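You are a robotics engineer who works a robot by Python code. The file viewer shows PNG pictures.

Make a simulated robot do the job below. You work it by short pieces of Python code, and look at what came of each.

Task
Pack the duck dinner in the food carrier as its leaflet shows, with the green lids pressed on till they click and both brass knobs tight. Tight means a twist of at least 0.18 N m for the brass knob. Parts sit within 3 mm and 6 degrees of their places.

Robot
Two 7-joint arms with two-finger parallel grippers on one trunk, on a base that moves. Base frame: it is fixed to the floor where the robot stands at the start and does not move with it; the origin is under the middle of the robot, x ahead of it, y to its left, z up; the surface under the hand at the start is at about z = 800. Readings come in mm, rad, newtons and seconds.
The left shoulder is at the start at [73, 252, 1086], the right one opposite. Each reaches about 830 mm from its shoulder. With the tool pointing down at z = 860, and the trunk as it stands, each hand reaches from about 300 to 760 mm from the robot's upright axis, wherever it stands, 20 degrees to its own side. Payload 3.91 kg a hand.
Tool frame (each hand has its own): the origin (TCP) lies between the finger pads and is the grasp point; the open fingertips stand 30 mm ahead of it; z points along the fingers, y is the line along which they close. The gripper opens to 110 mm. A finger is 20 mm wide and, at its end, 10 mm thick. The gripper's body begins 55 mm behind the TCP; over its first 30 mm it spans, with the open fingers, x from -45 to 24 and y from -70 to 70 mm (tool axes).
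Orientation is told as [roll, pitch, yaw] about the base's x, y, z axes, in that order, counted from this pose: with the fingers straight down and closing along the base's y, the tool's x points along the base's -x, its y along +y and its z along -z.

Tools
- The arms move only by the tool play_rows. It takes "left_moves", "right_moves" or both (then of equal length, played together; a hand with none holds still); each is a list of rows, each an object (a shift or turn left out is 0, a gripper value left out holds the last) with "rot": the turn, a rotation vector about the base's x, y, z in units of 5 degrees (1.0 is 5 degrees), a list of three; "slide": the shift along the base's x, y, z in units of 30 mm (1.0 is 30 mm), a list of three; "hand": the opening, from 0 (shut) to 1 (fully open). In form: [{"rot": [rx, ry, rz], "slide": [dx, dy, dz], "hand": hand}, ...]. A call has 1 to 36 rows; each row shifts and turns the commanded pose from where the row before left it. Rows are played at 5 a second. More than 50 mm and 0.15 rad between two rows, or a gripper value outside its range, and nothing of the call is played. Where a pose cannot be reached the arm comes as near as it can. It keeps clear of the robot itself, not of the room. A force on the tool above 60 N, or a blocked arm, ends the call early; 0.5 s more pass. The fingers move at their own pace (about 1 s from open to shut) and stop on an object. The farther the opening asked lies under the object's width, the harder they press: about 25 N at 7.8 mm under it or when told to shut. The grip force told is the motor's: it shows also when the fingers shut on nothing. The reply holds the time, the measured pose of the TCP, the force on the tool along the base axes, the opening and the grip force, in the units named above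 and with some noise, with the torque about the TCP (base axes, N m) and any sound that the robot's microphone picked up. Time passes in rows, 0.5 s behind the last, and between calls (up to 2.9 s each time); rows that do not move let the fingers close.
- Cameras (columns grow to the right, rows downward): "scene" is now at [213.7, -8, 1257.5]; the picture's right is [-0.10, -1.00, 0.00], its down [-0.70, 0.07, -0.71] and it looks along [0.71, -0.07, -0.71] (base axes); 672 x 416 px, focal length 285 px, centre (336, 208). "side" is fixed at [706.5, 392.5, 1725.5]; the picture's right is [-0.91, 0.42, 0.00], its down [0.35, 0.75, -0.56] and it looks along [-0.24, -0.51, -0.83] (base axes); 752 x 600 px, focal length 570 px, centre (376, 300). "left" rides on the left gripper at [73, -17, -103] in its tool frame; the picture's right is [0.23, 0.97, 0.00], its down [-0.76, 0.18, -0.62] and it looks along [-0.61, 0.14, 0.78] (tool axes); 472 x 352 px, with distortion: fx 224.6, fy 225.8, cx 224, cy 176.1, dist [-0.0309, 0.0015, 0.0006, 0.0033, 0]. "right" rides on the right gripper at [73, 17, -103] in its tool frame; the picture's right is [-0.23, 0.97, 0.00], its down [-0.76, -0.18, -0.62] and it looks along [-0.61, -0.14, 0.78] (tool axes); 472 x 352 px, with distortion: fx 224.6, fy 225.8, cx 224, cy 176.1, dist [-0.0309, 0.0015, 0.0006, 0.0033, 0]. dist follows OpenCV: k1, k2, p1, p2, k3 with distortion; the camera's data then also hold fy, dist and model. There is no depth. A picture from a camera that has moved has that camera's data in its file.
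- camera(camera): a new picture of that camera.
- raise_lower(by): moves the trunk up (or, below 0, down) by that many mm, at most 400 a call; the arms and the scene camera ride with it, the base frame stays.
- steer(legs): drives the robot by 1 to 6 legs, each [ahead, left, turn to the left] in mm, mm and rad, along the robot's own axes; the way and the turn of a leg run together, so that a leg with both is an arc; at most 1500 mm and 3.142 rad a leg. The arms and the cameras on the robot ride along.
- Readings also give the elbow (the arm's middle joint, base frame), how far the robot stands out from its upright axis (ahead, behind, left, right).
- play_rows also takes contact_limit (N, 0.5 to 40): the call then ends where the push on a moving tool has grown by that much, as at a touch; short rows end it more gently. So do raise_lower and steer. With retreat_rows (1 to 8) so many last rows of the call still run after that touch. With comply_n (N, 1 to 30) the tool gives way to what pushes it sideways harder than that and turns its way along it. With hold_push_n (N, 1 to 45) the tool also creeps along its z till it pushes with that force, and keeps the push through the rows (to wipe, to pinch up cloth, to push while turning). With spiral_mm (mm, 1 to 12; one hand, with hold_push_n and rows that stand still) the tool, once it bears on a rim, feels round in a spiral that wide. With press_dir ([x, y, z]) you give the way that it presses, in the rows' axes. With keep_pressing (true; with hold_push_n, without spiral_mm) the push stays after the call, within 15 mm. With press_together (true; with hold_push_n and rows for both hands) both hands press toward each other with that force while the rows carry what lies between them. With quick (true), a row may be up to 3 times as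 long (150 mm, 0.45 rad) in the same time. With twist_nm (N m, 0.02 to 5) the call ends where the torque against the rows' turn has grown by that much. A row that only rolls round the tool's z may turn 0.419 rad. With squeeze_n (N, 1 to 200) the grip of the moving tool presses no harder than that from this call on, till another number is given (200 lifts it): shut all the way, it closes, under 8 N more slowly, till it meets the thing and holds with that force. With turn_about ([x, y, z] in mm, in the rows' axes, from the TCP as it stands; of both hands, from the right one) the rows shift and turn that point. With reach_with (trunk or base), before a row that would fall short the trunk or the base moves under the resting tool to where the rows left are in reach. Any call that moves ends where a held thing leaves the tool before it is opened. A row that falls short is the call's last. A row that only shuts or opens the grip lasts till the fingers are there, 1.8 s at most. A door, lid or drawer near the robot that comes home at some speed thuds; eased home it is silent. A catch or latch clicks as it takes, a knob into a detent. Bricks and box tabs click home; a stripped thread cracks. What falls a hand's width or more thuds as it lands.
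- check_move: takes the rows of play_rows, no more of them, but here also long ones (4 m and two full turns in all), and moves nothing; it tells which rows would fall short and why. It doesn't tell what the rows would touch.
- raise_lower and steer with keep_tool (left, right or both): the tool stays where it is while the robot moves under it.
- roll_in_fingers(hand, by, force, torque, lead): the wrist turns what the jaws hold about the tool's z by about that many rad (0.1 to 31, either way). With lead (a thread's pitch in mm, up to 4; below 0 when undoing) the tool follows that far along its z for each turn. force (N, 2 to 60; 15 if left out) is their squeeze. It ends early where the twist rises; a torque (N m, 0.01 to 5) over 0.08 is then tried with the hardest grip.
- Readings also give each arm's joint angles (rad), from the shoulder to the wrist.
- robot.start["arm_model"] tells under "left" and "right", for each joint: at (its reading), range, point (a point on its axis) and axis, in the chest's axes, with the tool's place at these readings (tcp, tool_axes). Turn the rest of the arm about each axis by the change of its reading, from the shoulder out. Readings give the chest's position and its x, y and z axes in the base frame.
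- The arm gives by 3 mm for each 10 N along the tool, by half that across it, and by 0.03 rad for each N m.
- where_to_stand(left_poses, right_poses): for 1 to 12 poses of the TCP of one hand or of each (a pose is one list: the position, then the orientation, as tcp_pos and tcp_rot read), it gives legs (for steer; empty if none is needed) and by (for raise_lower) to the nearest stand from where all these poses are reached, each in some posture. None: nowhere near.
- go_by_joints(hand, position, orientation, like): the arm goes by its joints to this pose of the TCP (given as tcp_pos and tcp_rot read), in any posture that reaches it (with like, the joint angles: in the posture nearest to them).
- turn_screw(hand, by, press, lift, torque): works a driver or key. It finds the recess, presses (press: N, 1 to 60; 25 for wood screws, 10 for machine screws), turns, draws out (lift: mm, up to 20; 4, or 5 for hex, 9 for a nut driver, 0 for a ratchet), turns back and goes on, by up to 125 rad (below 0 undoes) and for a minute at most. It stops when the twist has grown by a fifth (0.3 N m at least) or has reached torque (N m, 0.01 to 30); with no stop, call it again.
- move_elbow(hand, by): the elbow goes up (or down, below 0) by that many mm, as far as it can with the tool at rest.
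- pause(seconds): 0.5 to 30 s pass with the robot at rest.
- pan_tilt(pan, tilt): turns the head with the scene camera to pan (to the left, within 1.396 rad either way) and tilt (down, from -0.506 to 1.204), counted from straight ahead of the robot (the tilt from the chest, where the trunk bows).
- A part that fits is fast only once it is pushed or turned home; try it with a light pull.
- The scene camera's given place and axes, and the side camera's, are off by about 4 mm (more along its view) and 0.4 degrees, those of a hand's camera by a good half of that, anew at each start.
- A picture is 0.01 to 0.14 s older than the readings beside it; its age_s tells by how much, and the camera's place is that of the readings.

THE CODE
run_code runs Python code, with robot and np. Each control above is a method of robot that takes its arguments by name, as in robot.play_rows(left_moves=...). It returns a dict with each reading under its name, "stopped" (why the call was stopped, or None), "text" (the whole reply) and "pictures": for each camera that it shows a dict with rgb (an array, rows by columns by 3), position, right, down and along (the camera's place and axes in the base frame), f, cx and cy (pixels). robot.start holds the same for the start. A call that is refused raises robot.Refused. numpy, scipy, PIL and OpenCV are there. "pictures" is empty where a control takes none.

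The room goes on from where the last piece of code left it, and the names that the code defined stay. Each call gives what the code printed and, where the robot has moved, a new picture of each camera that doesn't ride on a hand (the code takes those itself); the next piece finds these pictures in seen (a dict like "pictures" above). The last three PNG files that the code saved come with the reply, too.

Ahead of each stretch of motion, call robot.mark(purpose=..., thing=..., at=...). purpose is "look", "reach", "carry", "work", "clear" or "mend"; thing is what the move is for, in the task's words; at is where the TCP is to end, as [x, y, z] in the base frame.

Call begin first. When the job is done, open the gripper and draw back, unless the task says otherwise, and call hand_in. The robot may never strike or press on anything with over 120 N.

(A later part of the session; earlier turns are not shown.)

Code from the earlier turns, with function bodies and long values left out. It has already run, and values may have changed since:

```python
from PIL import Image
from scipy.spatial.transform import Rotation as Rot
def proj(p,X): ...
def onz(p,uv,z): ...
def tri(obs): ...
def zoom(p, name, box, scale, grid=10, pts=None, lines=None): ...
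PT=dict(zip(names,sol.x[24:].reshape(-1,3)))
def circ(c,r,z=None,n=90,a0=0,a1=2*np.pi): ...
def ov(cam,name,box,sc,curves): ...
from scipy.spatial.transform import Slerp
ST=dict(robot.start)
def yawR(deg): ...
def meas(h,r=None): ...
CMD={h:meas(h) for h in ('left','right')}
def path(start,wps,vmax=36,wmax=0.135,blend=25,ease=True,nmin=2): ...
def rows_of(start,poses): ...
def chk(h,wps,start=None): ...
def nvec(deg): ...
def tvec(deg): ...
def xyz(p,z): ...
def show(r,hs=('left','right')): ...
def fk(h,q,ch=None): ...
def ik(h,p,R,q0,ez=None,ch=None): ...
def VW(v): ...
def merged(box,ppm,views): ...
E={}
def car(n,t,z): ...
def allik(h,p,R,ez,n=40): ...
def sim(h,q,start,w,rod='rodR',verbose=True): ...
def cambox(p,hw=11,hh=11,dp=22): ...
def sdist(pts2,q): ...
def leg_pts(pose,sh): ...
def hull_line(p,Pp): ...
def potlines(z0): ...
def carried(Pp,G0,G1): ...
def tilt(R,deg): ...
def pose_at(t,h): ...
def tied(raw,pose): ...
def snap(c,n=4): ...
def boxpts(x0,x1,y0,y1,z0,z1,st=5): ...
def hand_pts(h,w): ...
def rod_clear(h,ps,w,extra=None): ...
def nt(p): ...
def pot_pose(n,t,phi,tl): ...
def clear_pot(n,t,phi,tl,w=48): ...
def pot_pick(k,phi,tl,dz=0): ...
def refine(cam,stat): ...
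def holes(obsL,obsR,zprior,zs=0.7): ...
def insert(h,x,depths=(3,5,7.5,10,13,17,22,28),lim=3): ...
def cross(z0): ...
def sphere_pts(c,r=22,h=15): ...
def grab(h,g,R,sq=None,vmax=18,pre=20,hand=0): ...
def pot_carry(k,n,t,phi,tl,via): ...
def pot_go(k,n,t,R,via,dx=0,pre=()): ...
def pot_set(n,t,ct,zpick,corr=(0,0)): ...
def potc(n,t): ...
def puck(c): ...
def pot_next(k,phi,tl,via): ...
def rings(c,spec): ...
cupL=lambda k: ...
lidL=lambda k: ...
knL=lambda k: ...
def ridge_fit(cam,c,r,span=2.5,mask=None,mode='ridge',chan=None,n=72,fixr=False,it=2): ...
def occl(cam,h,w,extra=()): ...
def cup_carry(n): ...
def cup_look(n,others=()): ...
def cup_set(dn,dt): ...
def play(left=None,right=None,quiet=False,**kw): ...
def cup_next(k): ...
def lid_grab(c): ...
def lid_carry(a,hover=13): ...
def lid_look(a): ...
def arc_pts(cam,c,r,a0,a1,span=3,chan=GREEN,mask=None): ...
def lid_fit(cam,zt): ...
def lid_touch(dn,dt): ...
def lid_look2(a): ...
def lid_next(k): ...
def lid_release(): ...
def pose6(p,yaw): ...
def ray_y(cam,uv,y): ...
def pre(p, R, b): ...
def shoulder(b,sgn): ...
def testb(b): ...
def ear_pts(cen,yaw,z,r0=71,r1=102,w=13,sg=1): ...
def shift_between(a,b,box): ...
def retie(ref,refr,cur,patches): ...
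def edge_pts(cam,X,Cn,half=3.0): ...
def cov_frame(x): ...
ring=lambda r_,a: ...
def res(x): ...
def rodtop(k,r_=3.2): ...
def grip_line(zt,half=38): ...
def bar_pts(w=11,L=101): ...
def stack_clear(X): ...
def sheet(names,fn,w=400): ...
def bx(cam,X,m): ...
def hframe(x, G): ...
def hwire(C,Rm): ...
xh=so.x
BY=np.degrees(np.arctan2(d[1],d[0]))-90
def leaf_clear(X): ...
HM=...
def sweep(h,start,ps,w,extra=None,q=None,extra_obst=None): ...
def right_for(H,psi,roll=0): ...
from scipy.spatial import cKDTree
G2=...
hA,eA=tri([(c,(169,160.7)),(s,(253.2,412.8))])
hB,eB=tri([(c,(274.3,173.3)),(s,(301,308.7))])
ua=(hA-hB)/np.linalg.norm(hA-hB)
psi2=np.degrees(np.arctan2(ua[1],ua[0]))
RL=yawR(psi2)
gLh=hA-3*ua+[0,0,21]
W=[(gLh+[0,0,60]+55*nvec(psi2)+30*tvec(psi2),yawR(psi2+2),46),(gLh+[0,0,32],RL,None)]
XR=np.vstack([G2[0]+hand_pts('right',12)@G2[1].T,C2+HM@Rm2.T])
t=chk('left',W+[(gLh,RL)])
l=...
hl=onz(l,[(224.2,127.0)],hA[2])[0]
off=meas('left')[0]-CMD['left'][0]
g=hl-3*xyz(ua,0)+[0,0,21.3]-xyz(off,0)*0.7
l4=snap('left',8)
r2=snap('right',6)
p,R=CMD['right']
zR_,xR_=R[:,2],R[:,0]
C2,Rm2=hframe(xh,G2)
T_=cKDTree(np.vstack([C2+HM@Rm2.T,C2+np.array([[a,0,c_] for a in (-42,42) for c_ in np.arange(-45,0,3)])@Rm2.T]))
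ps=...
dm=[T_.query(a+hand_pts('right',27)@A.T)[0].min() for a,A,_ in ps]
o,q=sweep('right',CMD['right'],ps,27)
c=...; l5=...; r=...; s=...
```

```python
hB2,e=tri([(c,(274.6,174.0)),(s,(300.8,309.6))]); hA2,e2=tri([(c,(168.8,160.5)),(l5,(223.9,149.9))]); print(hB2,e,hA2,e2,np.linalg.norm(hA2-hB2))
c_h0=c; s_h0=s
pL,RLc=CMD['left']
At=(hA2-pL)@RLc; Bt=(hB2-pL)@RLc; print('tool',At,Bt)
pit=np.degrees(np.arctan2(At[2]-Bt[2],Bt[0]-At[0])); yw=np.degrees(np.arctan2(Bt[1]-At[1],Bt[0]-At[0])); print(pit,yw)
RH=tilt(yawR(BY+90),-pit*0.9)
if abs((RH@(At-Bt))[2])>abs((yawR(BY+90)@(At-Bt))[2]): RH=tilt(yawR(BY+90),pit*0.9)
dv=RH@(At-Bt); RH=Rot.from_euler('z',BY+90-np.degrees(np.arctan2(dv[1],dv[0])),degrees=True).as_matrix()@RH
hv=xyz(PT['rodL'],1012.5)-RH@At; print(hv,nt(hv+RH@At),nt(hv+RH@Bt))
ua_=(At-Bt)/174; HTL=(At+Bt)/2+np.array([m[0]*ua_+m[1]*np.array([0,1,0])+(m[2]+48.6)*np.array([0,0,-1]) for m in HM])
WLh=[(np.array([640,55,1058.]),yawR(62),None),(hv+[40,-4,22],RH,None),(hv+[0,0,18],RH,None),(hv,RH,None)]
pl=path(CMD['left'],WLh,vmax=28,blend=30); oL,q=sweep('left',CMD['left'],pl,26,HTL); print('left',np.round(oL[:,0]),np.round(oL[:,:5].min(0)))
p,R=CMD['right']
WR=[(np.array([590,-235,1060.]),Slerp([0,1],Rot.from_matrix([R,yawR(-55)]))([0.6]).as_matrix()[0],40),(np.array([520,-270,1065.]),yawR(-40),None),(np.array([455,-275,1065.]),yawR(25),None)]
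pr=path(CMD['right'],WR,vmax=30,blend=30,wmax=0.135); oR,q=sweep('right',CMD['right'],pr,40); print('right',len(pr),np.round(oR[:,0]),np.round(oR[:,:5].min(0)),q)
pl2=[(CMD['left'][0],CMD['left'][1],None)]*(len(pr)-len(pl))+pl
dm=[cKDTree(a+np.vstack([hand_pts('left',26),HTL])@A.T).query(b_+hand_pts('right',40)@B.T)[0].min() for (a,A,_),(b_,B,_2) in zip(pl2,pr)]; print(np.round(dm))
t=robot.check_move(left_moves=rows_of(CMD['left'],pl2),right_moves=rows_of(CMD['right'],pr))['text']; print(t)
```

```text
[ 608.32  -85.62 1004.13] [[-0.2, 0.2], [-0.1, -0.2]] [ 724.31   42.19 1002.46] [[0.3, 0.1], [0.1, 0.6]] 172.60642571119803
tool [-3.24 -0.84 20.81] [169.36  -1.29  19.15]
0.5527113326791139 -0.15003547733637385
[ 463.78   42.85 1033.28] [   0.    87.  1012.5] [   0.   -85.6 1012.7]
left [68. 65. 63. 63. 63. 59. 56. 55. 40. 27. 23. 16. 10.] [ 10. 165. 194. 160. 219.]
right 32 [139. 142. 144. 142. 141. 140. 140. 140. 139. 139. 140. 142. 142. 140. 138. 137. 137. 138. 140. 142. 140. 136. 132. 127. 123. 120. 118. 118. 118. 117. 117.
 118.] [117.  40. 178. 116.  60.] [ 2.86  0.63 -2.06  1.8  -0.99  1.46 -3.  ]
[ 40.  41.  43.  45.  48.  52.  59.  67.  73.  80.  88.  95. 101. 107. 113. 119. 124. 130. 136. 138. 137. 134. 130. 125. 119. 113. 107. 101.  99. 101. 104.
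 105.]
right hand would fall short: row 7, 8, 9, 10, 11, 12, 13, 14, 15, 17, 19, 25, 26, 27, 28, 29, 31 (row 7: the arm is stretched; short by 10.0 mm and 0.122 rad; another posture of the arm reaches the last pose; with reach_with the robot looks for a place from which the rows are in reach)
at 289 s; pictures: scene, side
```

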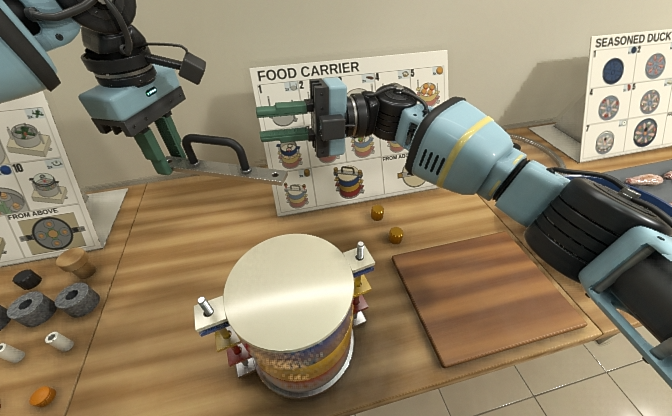

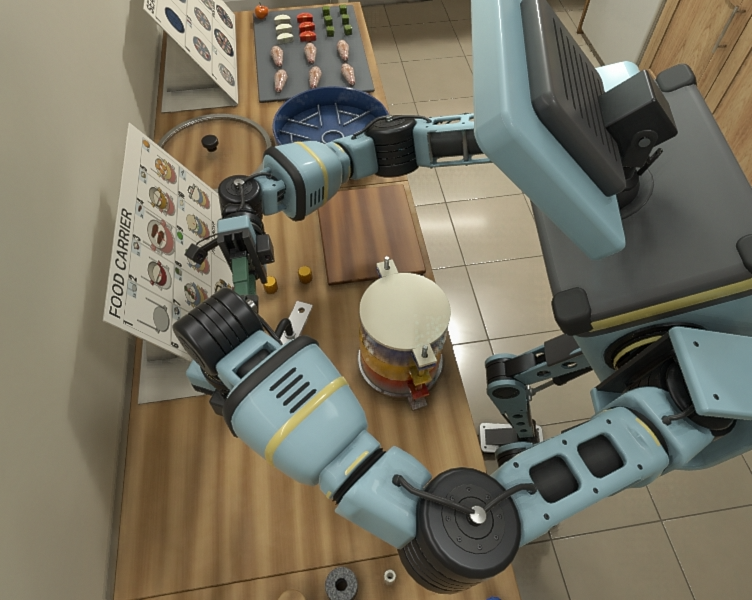

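```python
def joint_path(h,pT,RT,qhint,n,start=None,q0=None):
    q0=np.array(ST[h+'_joint angles']) if q0 is None else q0; start=start or CMD[h]
    q1,e=ik(h,np.array(pT,float),RT,np.array(qhint)); a0,A0,_=fk(h,q0); a1,A1,_=fk(h,q1)
    w=np.ones(n); w[0]=w[-1]=0.3; w[1]=w[-2]=0.7; out=[]
    for k in np.cumsum(w)/w.sum():
        a,A,_=fk(h,q0+(q1-q0)*k)
        dR=Rot.from_rotvec((1-k)*Rot.from_matrix(start[1]@A0.T).as_rotvec()+k*Rot.from_matrix(RT@A1.T).as_rotvec()).as_matrix()
        out.append((a+(1-k)*(start[0]-a0)+k*(np.array(pT)-a1),dR@A,None))
    return out,q1
def steps(start,ps):
    seq=[start]+list(ps); return max(np.linalg.norm(b_[0]-a[0]) for a,b_ in zip(seq[:-1],seq[1:])),max(Rot.from_matrix(b_[1]@a[1].T).magnitude() for a,b_ in zip(seq[:-1],seq[1:]))
pr,q1=joint_path('right',[440,-272,1065],yawR(5),[2.409,0.812,-1.396,1.995,-1.213,1.836,-2.456],27)
pr[3]=(pr[3][0],pr[3][1],40)
print(q1,steps(CMD['right'],pr)); print([np.round(x[0]).astype(int).tolist() for x in pr[::3]])
oR,q=sweep('right',CMD['right'],pr,40); print('right',np.round(oR[:,:5].min(0)))
pl2=[(CMD['left'][0],CMD['left'][1],None)]*(len(pr)-len(pl)-2)+pl+[pl[-1]]*2
dm=[cKDTree(a+np.vstack([hand_pts('left',26),HTL])@A.T).query(b_+hand_pts('right',40)@B.T)[0].min() for (a,A,_),(b_,B,_2) in zip(pl2,pr)]; print(np.round(dm))
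t=robot.check_move(left_moves=rows_of(CMD['left'],pl2),right_moves=rows_of(CMD['right'],pr))['text']; print(t)
if t.startswith('every') and oR[:,:5].min()>25 and min(dm)>25 and oL[:-2,0].min()>20 and steps(CMD['right'],pr)[1]<0.149:
    robot.mark(purpose='carry',thing='handle bar',at=xyz(hv,1002).tolist())
    r=play(left=pl2,right=pr)
    c=snap('scene',10); l6=snap('left',8); rr=snap('right',8)
    zoom(c,'a.png',(150,190,400,340),5,pts=proj(c,[PT['rodL'],PT['rodR'],xyz(PT['rodL'],1012.5),xyz(PT['rodR'],1012.5)]))
    uv=proj(rr,[PT['rodR'],xyz(PT['rodR'],1012.5),xyz(PT['rodR'],973)]); u0=uv[0].astype(int); print(uv)
    zoom(rr,'b.png',(u0[0]-45,u0[1]-40,u0[0]+45,u0[1]+40),11,grid=5,pts=uv)
    zoom(l6,'c.png',(160,80,290,200),7,pts=proj(l6,[PT['rodL'],xyz(PT['rodL'],1012.5)]))
```

```text
[ 2.4   0.73 -1.42  1.86 -1.25  1.83 -2.45] (np.float64(13.154203738406787), 0.16427380670651426)
[[673, -125, 1044], [642, -122, 1054], [608, -125, 1059], [576, -134, 1059], [547, -151, 1056], [519, -173, 1054], [494, -200, 1053], [470, -230, 1056], [448, -262, 1062]]
right [ 57.  43. 178. 133.  84.]
[ 38.  35.  30.  27.  24.  23.  22.  21.  22.  27.  33.  41.  45.  45.  40.  38.  38.  37.  37.  39.  43.  52.  63.  77.  92. 100. 103.]
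every row is in reach
at 289 s; pictures: scene, side
```

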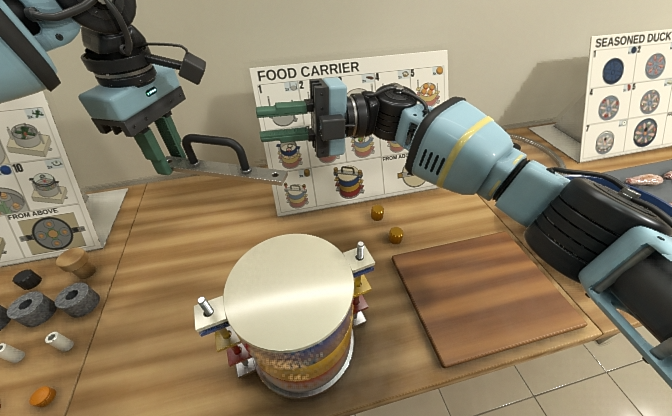

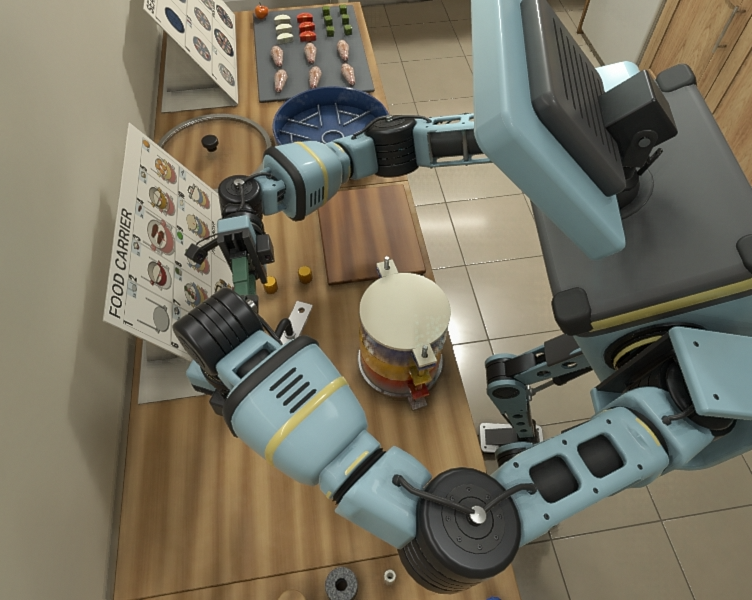

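```python
pr,q1=joint_path('right',[440,-272,1065],yawR(5),[2.409,0.812,-1.396,1.995,-1.213,1.836,-2.456],32)
kk=np.linspace(0,1,33)[1:]; bul=np.sin(np.pi*kk**0.7)
pr=[(a+b_*np.array([-18,-50,12.]),A,40 if i==3 else None) for i,((a,A,_),b_) in enumerate(zip(pr,bul))]
st_=steps(CMD['right'],pr); oR,q=sweep('right',CMD['right'],pr,40); print(st_,'right',np.round(oR[:,:5].min(0)))
pl2=[(CMD['left'][0],CMD['left'][1],None)]*(len(pr)-len(pl)-2)+pl+[pl[-1]]*2
dm=[cKDTree(a+np.vstack([hand_pts('left',26),HTL])@A.T).query(b_+hand_pts('right',40)@B.T)[0].min() for (a,A,_),(b_,B,_2) in zip(pl2,pr)]; print(np.round(dm))
t=robot.check_move(left_moves=rows_of(CMD['left'],pl2),right_moves=rows_of(CMD['right'],pr))['text']; print(t)
if t.startswith('every') and oR[:,:5].min()>25 and min(dm)>30 and oL[:-2,0].min()>20 and st_[1]<0.149:
    robot.mark(purpose='carry',thing='handle bar',at=xyz(hv,1002).tolist())
    r=play(left=pl2,right=pr)
    c=snap('scene',10); l6=snap('left',8); rr=snap('right',8)
    zoom(c,'a.png',(150,190,400,340),5,pts=proj(c,[PT['rodL'],PT['rodR'],xyz(PT['rodL'],1012.5),xyz(PT['rodR'],1012.5)]))
    uv=proj(rr,[PT['rodR'],xyz(PT['rodR'],1012.5),xyz(PT['rodR'],973)]); u0=uv[0].astype(int); print(uv)
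    zoom(rr,'b.png',(u0[0]-45,u0[1]-40,u0[0]+45,u0[1]+40),11,grid=5,pts=uv)
    zoom(l6,'c.png',(160,80,290,200),7,pts=proj(l6,[PT['rodL'],xyz(PT['rodL'],1012.5)]))
```

```text
(np.float64(15.967719157443057), 0.13713653585628838) right [ 82.  44. 179. 143.  86.]
[ 45.  46.  45.  44.  44.  46.  50.  54.  60.  65.  71.  76.  82.  88.  94. 100. 107. 109. 106. 100.  95.  91.  85.  80.  77.  75.  77.  84.  93. 101. 104.
 103.]
every row is in reach
t 295.7 stopped: None
  left [464.7, 43.3, 1035.1] [-0.11 -0.8  83.37] F [0.2, 0.6, -0.4] M [0.14, -0.01, -0.01] w 26.0 g 24.9 elb [562.8, 331.2, 1212.1]
  right [440.9, -271.4, 1066.2] [-0.23 -0.17  5.16] F [0.1, -0.5, 0.1] M [0.0, 0.0, 0.01] w 40.4 g 0.1 elb [208.0, -457.9, 1173.7]
  > left joints allow a turn about the tool's z of: [3.491, -2.793]
  > right joints allow a turn about the tool's z of: [5.585, -0.524]
[[409.69  96.84]
 [422.74 104.17]
 [391.83  86.87]]
at 296 s; pictures: scene, side, a.png, b.png, c.png
```

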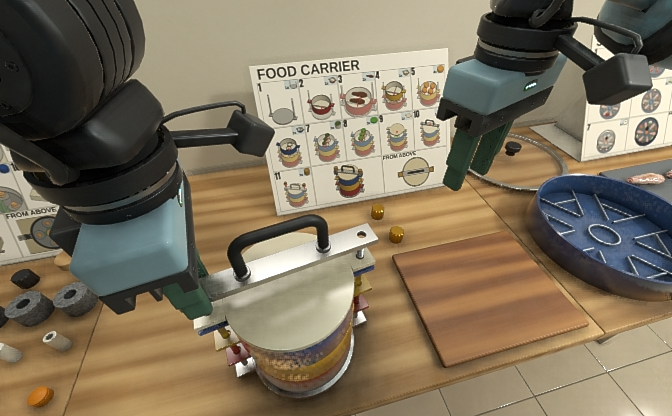

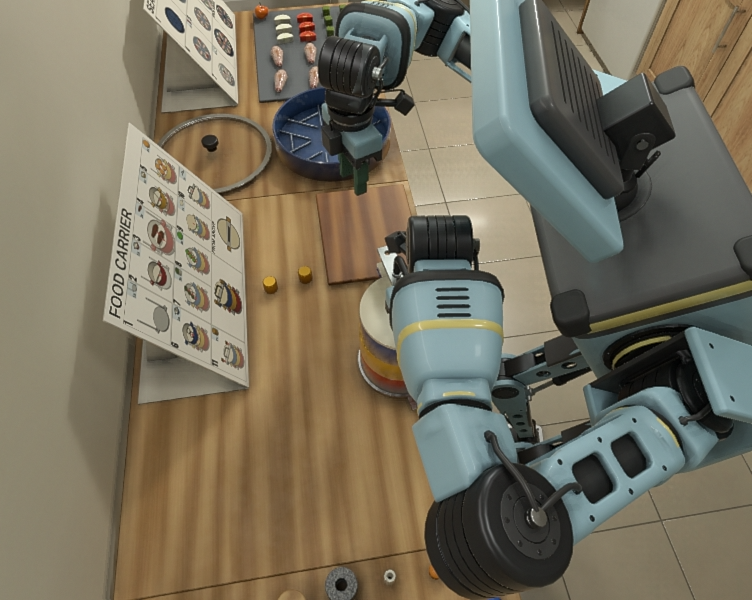

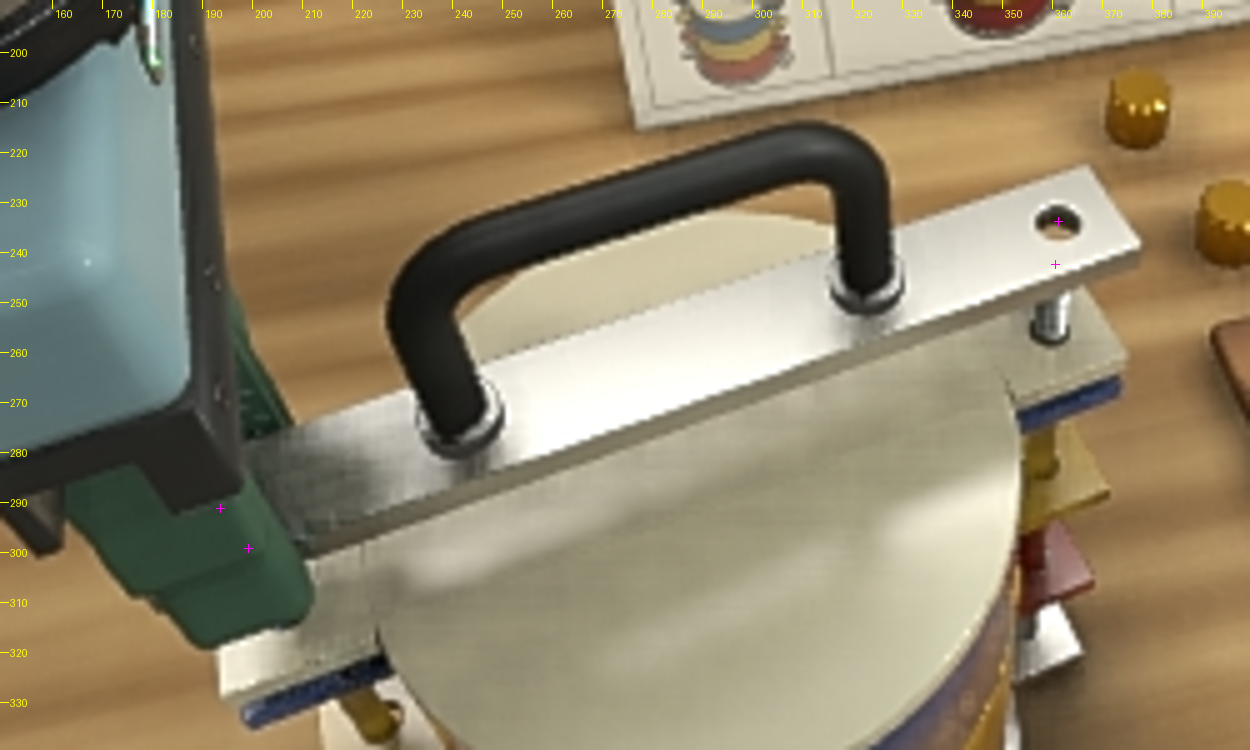

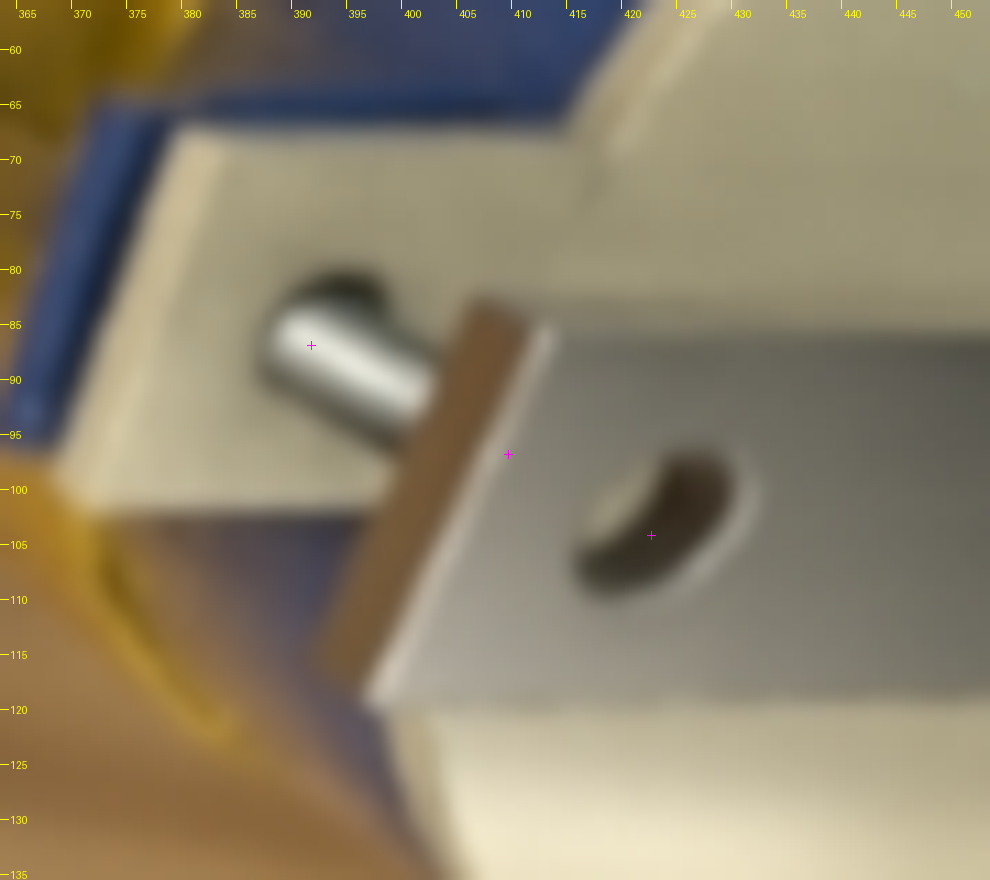

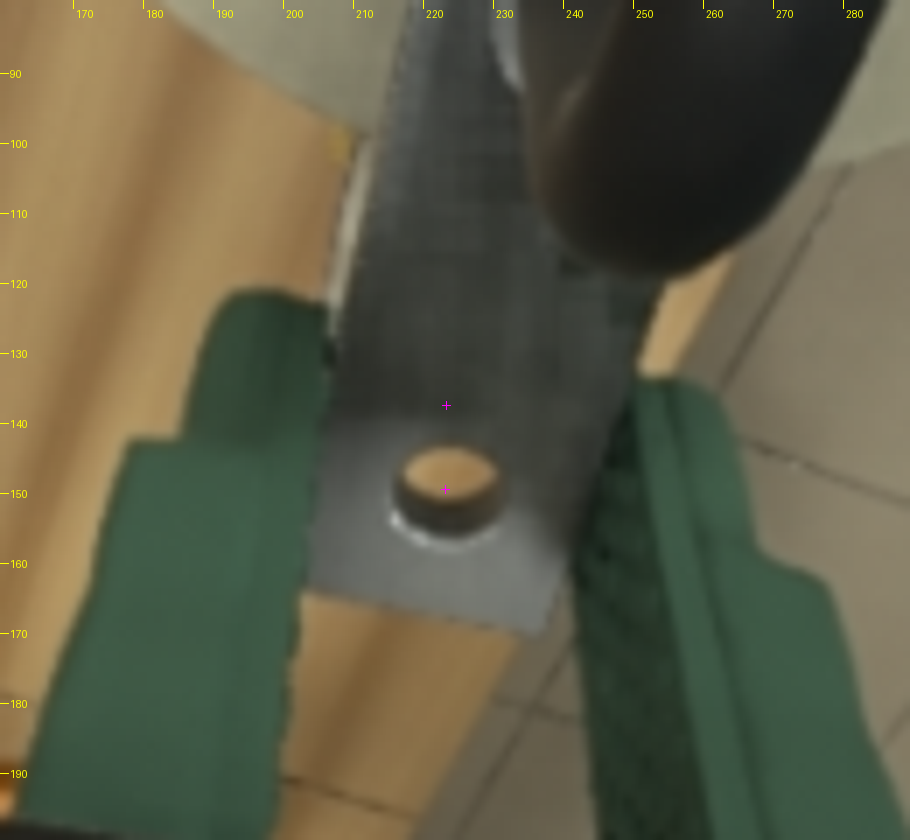

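```python
a_=zoom(c_h0,None,(188,287,218,327),14,grid=5,pts=[(200.6,299.2)]); b_=zoom(c_h0,None,(345,230,375,270),14,grid=5,pts=[(360.0,242.8)]); c_=zoom(c,None,(346,220,376,260),14,grid=5,pts=[(361.2,233.9)])
Image.fromarray(np.hstack([np.array(x) for x in (a_,b_,c_)])).save('a.png')
ch0r=refine(c_h0,{'rodL':(200.6,299.2),'rodR':(360.0,242.8)})
PATCH2=[((350,268,376,296),950),((196,322,226,340),965),((212,338,250,378),890),((395,170,445,190),830),((560,200,650,280),830),((275,380,335,400),810),((430,330,470,375),808),((20,380,70,410),805),((240,335,330,356),970)]
cr_=retie(c_h0,ch0r,c,PATCH2)
rr_=dict(rr)
hR,e=tri([(cr_,(361.2,233.9)),(rr,(423.1,102.9))]); print(nt(hR),e, nt(onz(cr_,[(361.2,233.9)],1012.5)[0]))
print('bar edges',[nt(x) for x in onz(cr_,[(209,274.5),(213,297.2),(231,267),(250,283.5),(330,235),(330,255.5),(367,222.6),(377.6,238.5)],1012.8)])
print('left cam',nt(onz(l6,[(223.6,150.0)],1013.2)[0]))
zoom(cr_,'b.png',(195,255,265,310),14,grid=5,lines=[proj(cr_,[car(13,101,1012.8),car(13,0,1012.8)]),proj(cr_,[car(-13,101,1012.8),car(-13,0,1012.8)]),proj(cr_,[car(-13,101,1005.8),car(-13,0,1005.8)])])
```

```text
refine [ 0.13  0.72 -0.11] [-0.03  0.01  0.01] [-0.  -0.   0.   0.1]
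skip (560, 200, 650, 280)
retie [-0.37  1.4  -1.03] [ 0.11  0.08 -0.01] [ 0.17  0.08  0.02  0.3  -0.27 -0.04  0.15 -0.01  0.04 -0.09 -0.09  0.01  0.01  0.06 -0.04 -0.59]
[  -0.8  -86.7 1011.9] [[-0.0, -0.1], [-0.0, -0.1]] [  -1.3  -86.4 1012.5]
bar edges [array([  11.6,   72.4, 1012.8]), array([ -14.8,   71.4, 1012.8]), array([  11.8,   51.4, 1012.8]), array([ -14.2,   37.6, 1012.8]), array([  10.7,  -54.4, 1012.8]), array([ -14.5,  -44. , 1012.8]), array([  10.8,  -99.9, 1012.8]), array([ -14.4,  -99.6, 1012.8])]
left cam [  -0.3   86.9 1013.2]
at 296 s; pictures: a.png, b.png
```

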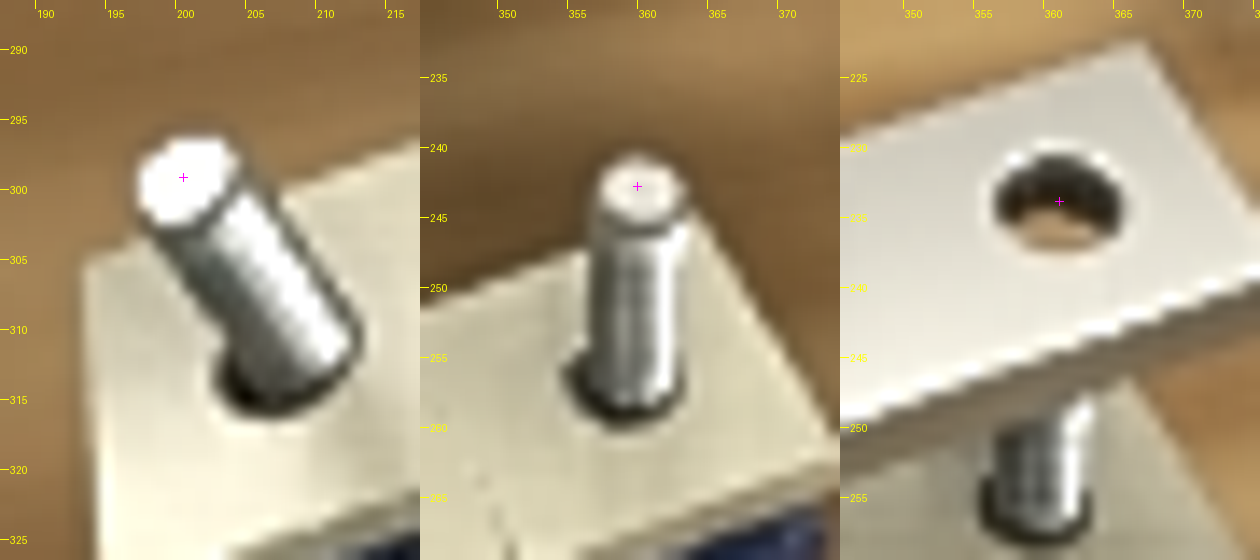

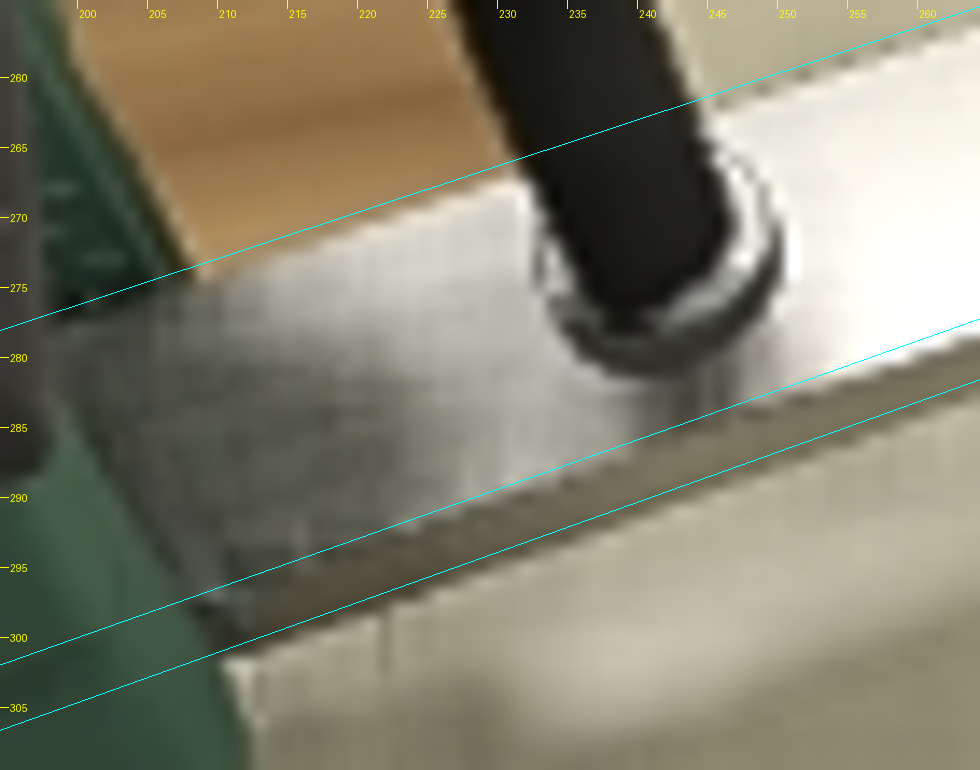

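```python
robot.mark(purpose='carry',thing='handle bar',at=xyz(CMD['left'][0],1002).tolist())
r=insert('left',np.array([-0.7,0.3,1012.3,0.0,0]),depths=(2,4,6,7.5,9,11,13,16,19,22,25,27.5,29.5,31,32.5,34,35.5),lim=3)
c=snap('scene',10); l7=snap('left',8); rr=snap('right',8)
zoom(c,'a.png',(150,190,400,340),5)
zoom(rr,'b.png',(360,55,450,135),10,grid=5)
zoom(l7,'c.png',(190,120,260,190),12)
```

```text
t 299.2 stopped: stopped in row 15 (left hand): the force on the tool changed by as much as was asked; the commanded pose now lies on the row's line, as far along as the tool got
  left [465.4, 43.6, 1004.3] [ 0.   -0.8  83.37] F [-0.3, 0.0, 0.8] M [0.1, 0.03, 0.01] w 26.0 g 25.5 elb [569.9, 333.3, 1197.3]
  > left joints allow a turn about the tool's z of: [3.316, -2.793]
  > stopped in row 15 (left hand): the force on the tool changed by as much as was asked; the commanded pose now lies on the row's line, as far along as the tool got
at 299 s; pictures: scene, side, a.png, b.png, c.png
```

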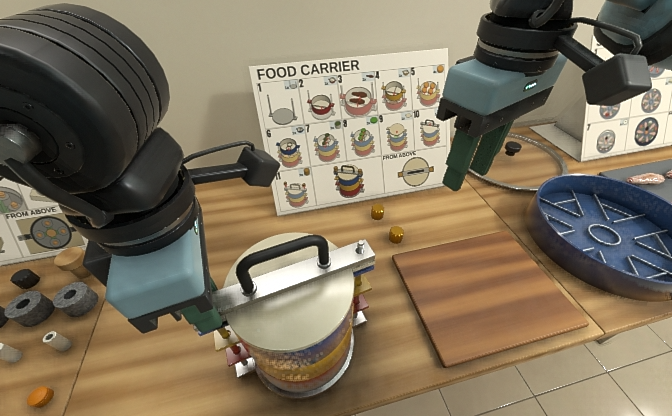

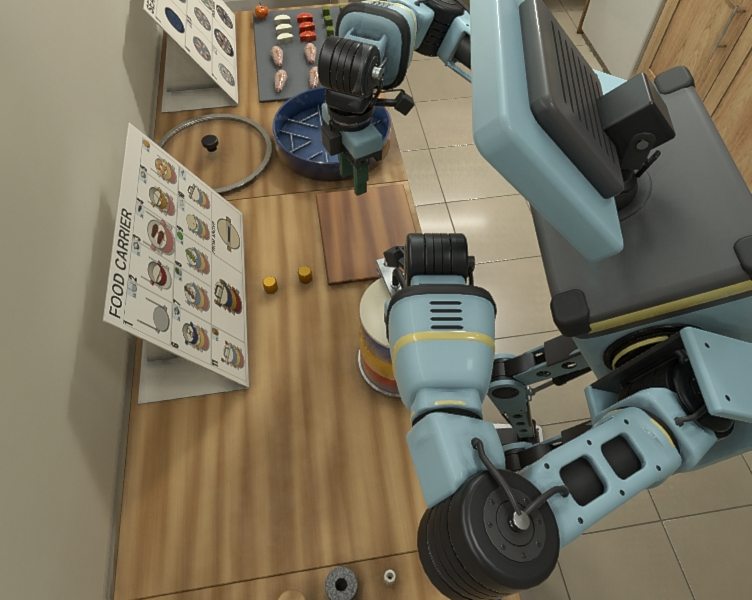

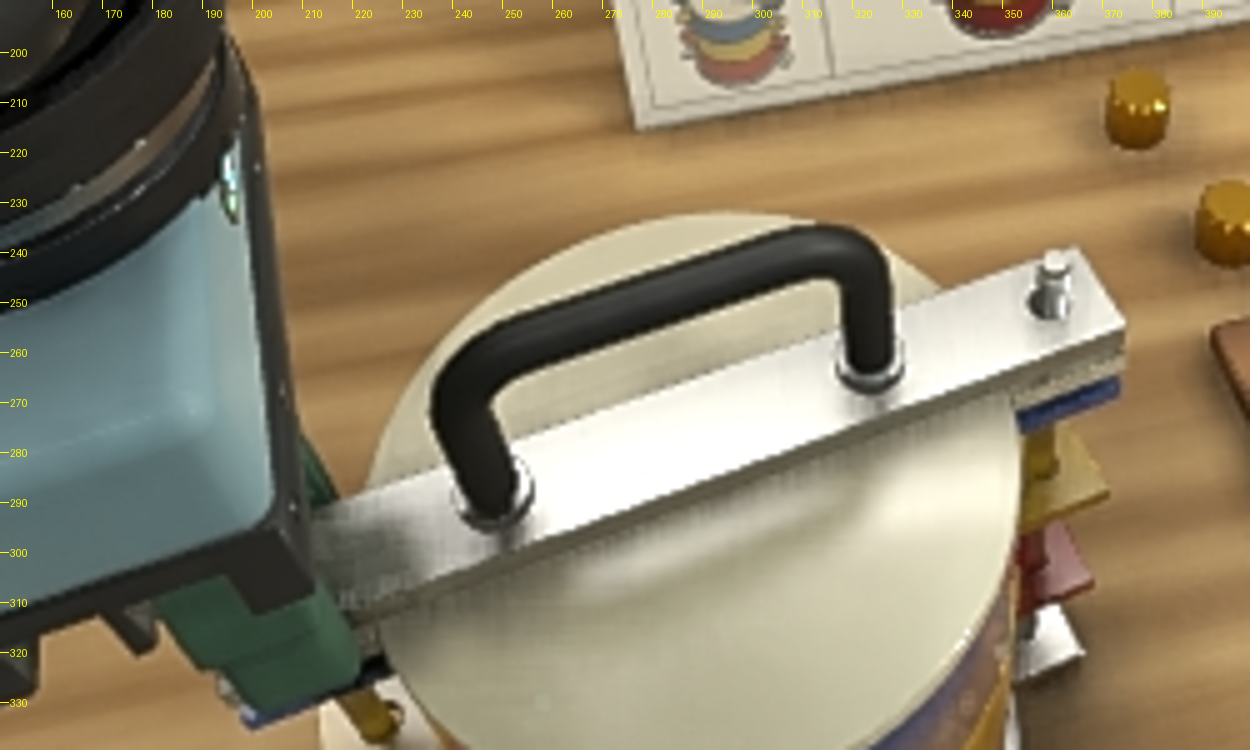

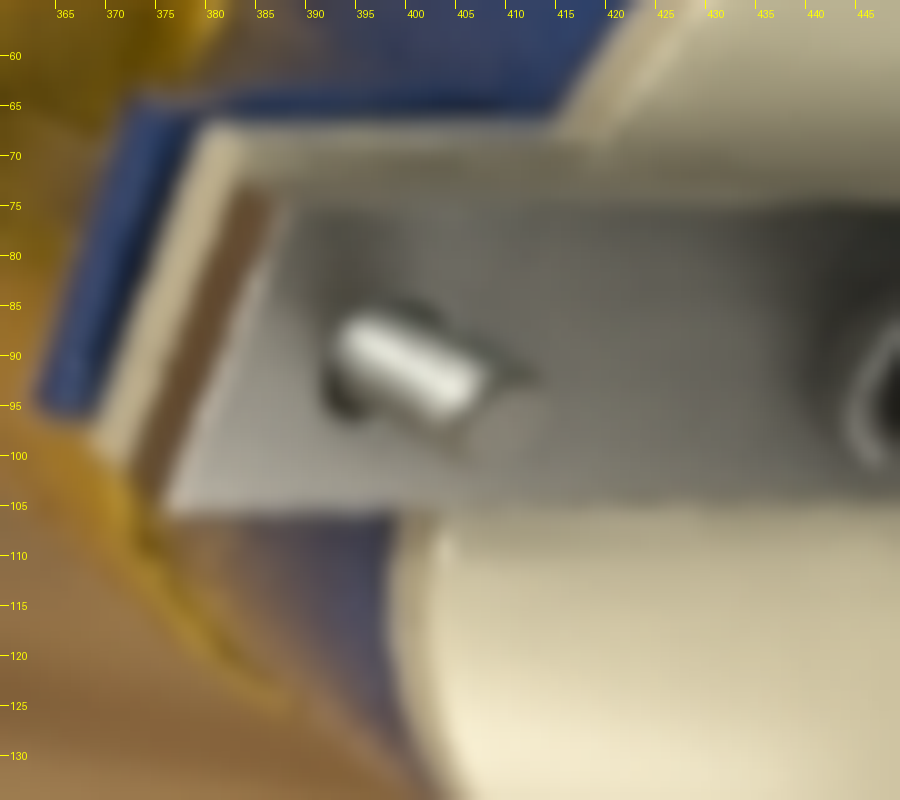

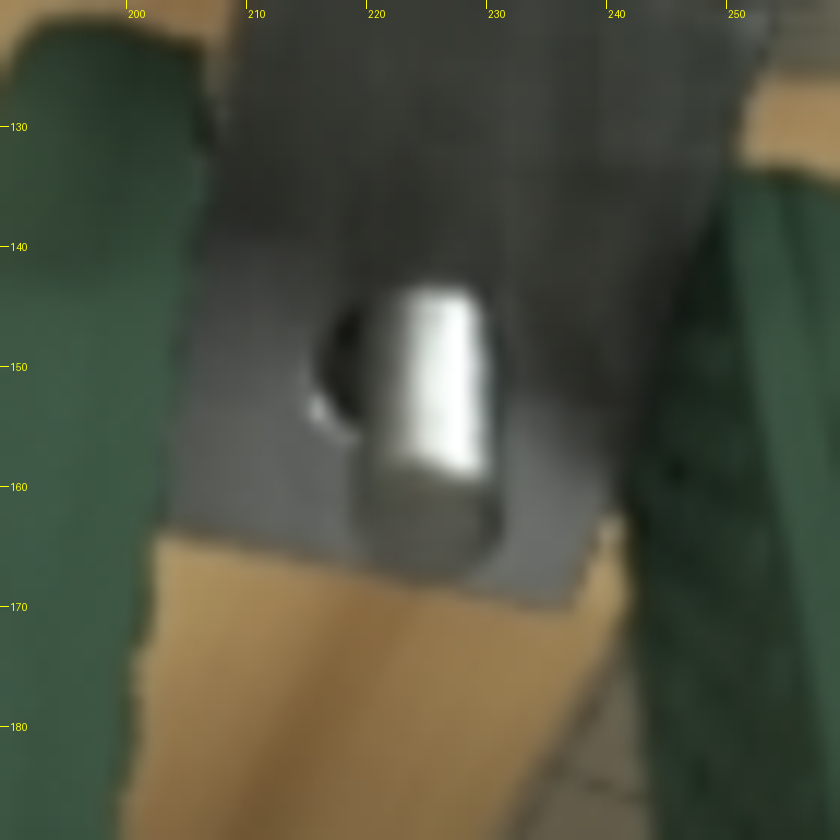

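```python
p,R=CMD['left']
robot.mark(purpose='clear',thing='handle bar',at=[470.,250.,1050.])
r=play(left=[(p,R,40),(p,R,40),(p,R,40),(p+[0,0,6],R,None),(p+[0,0,20],R,None)],quiet=True)
kN=xyz(E['knobN'],824); Rk0=yawR(10)
WL=[(xyz(p,1050),R,None),(np.array([470.,250.,1050.]),yawR(70),None)]
WR=[(np.array([530.,-285.,960.]),Rk0,40),(xyz(kN,872),Rk0,None)]
pl=path(CMD['left'],WL,vmax=32,blend=20); pr=path(CMD['right'],WR,vmax=30,blend=50)
oR,q=sweep('right',CMD['right'],pr,40); t=robot.check_move(right_moves=rows_of(CMD['right'],pr+[(xyz(kN,835),Rk0,None)]))['text']; print(np.round(oR[:,:5].min(0)),t)
print([nt(x[0]) for x in pl[:5]])
if t.startswith('every') and oR[:,:5].min()>25:
    robot.mark(purpose='reach',thing='brass knob',at=xyz(kN,835).tolist())
    r=play(left=pl,right=pr+[pr[-1]])
    c=snap('scene',10); s=snap('side',8); rr=snap('right',8)
    bw=[np.array([car(a*13,b_*101,980.2) for a,b_ in ((1,1),(1,-1),(-1,-1),(-1,1),(1,1))]),circ(PT['rodL'],3.2),circ(PT['rodR'],3.2)]
    ov(c,'a.png',(170,210,400,400),5,bw); ov(s,'b.png',(345,235,465,415),6,bw)
    ov(rr,'c.png',(150,60,310,190),7,[circ(kN,13),circ(xyz(kN,800),13)])
```

```text
[100. 107.  42. 126. 169.] every row is in reach
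[array([  -0.1,   83.3, 1033. ]), array([  -0.5,   87.8, 1046.8]), array([  -2.9,  115.8, 1050. ]), array([  -5.3,  144.8, 1050. ]), array([  -7.8,  173.9, 1050. ])]
t 303.5 stopped: None
  left [470.3, 250.9, 1050.8] [ 0.11  0.06 69.79] F [-0.5, -1.0, 0.5] M [0.0, 0.02, -0.01] w 39.8 g 0.0 elb [470.7, 543.4, 1133.2]
  right [546.8, -286.8, 871.9] [-0.34 -0.23 10.14] F [0.0, 0.1, -0.2] M [-0.03, 0.01, 0.0] w 40.4 g 0.0 elb [272.2, -427.6, 1076.9]
  > left joints allow a turn about the tool's z of: [2.793, -3.316]
  > right joints allow a turn about the tool's z of: [5.76, -0.175]
at 304 s; pictures: scene, side, a.png, b.png, c.png
```

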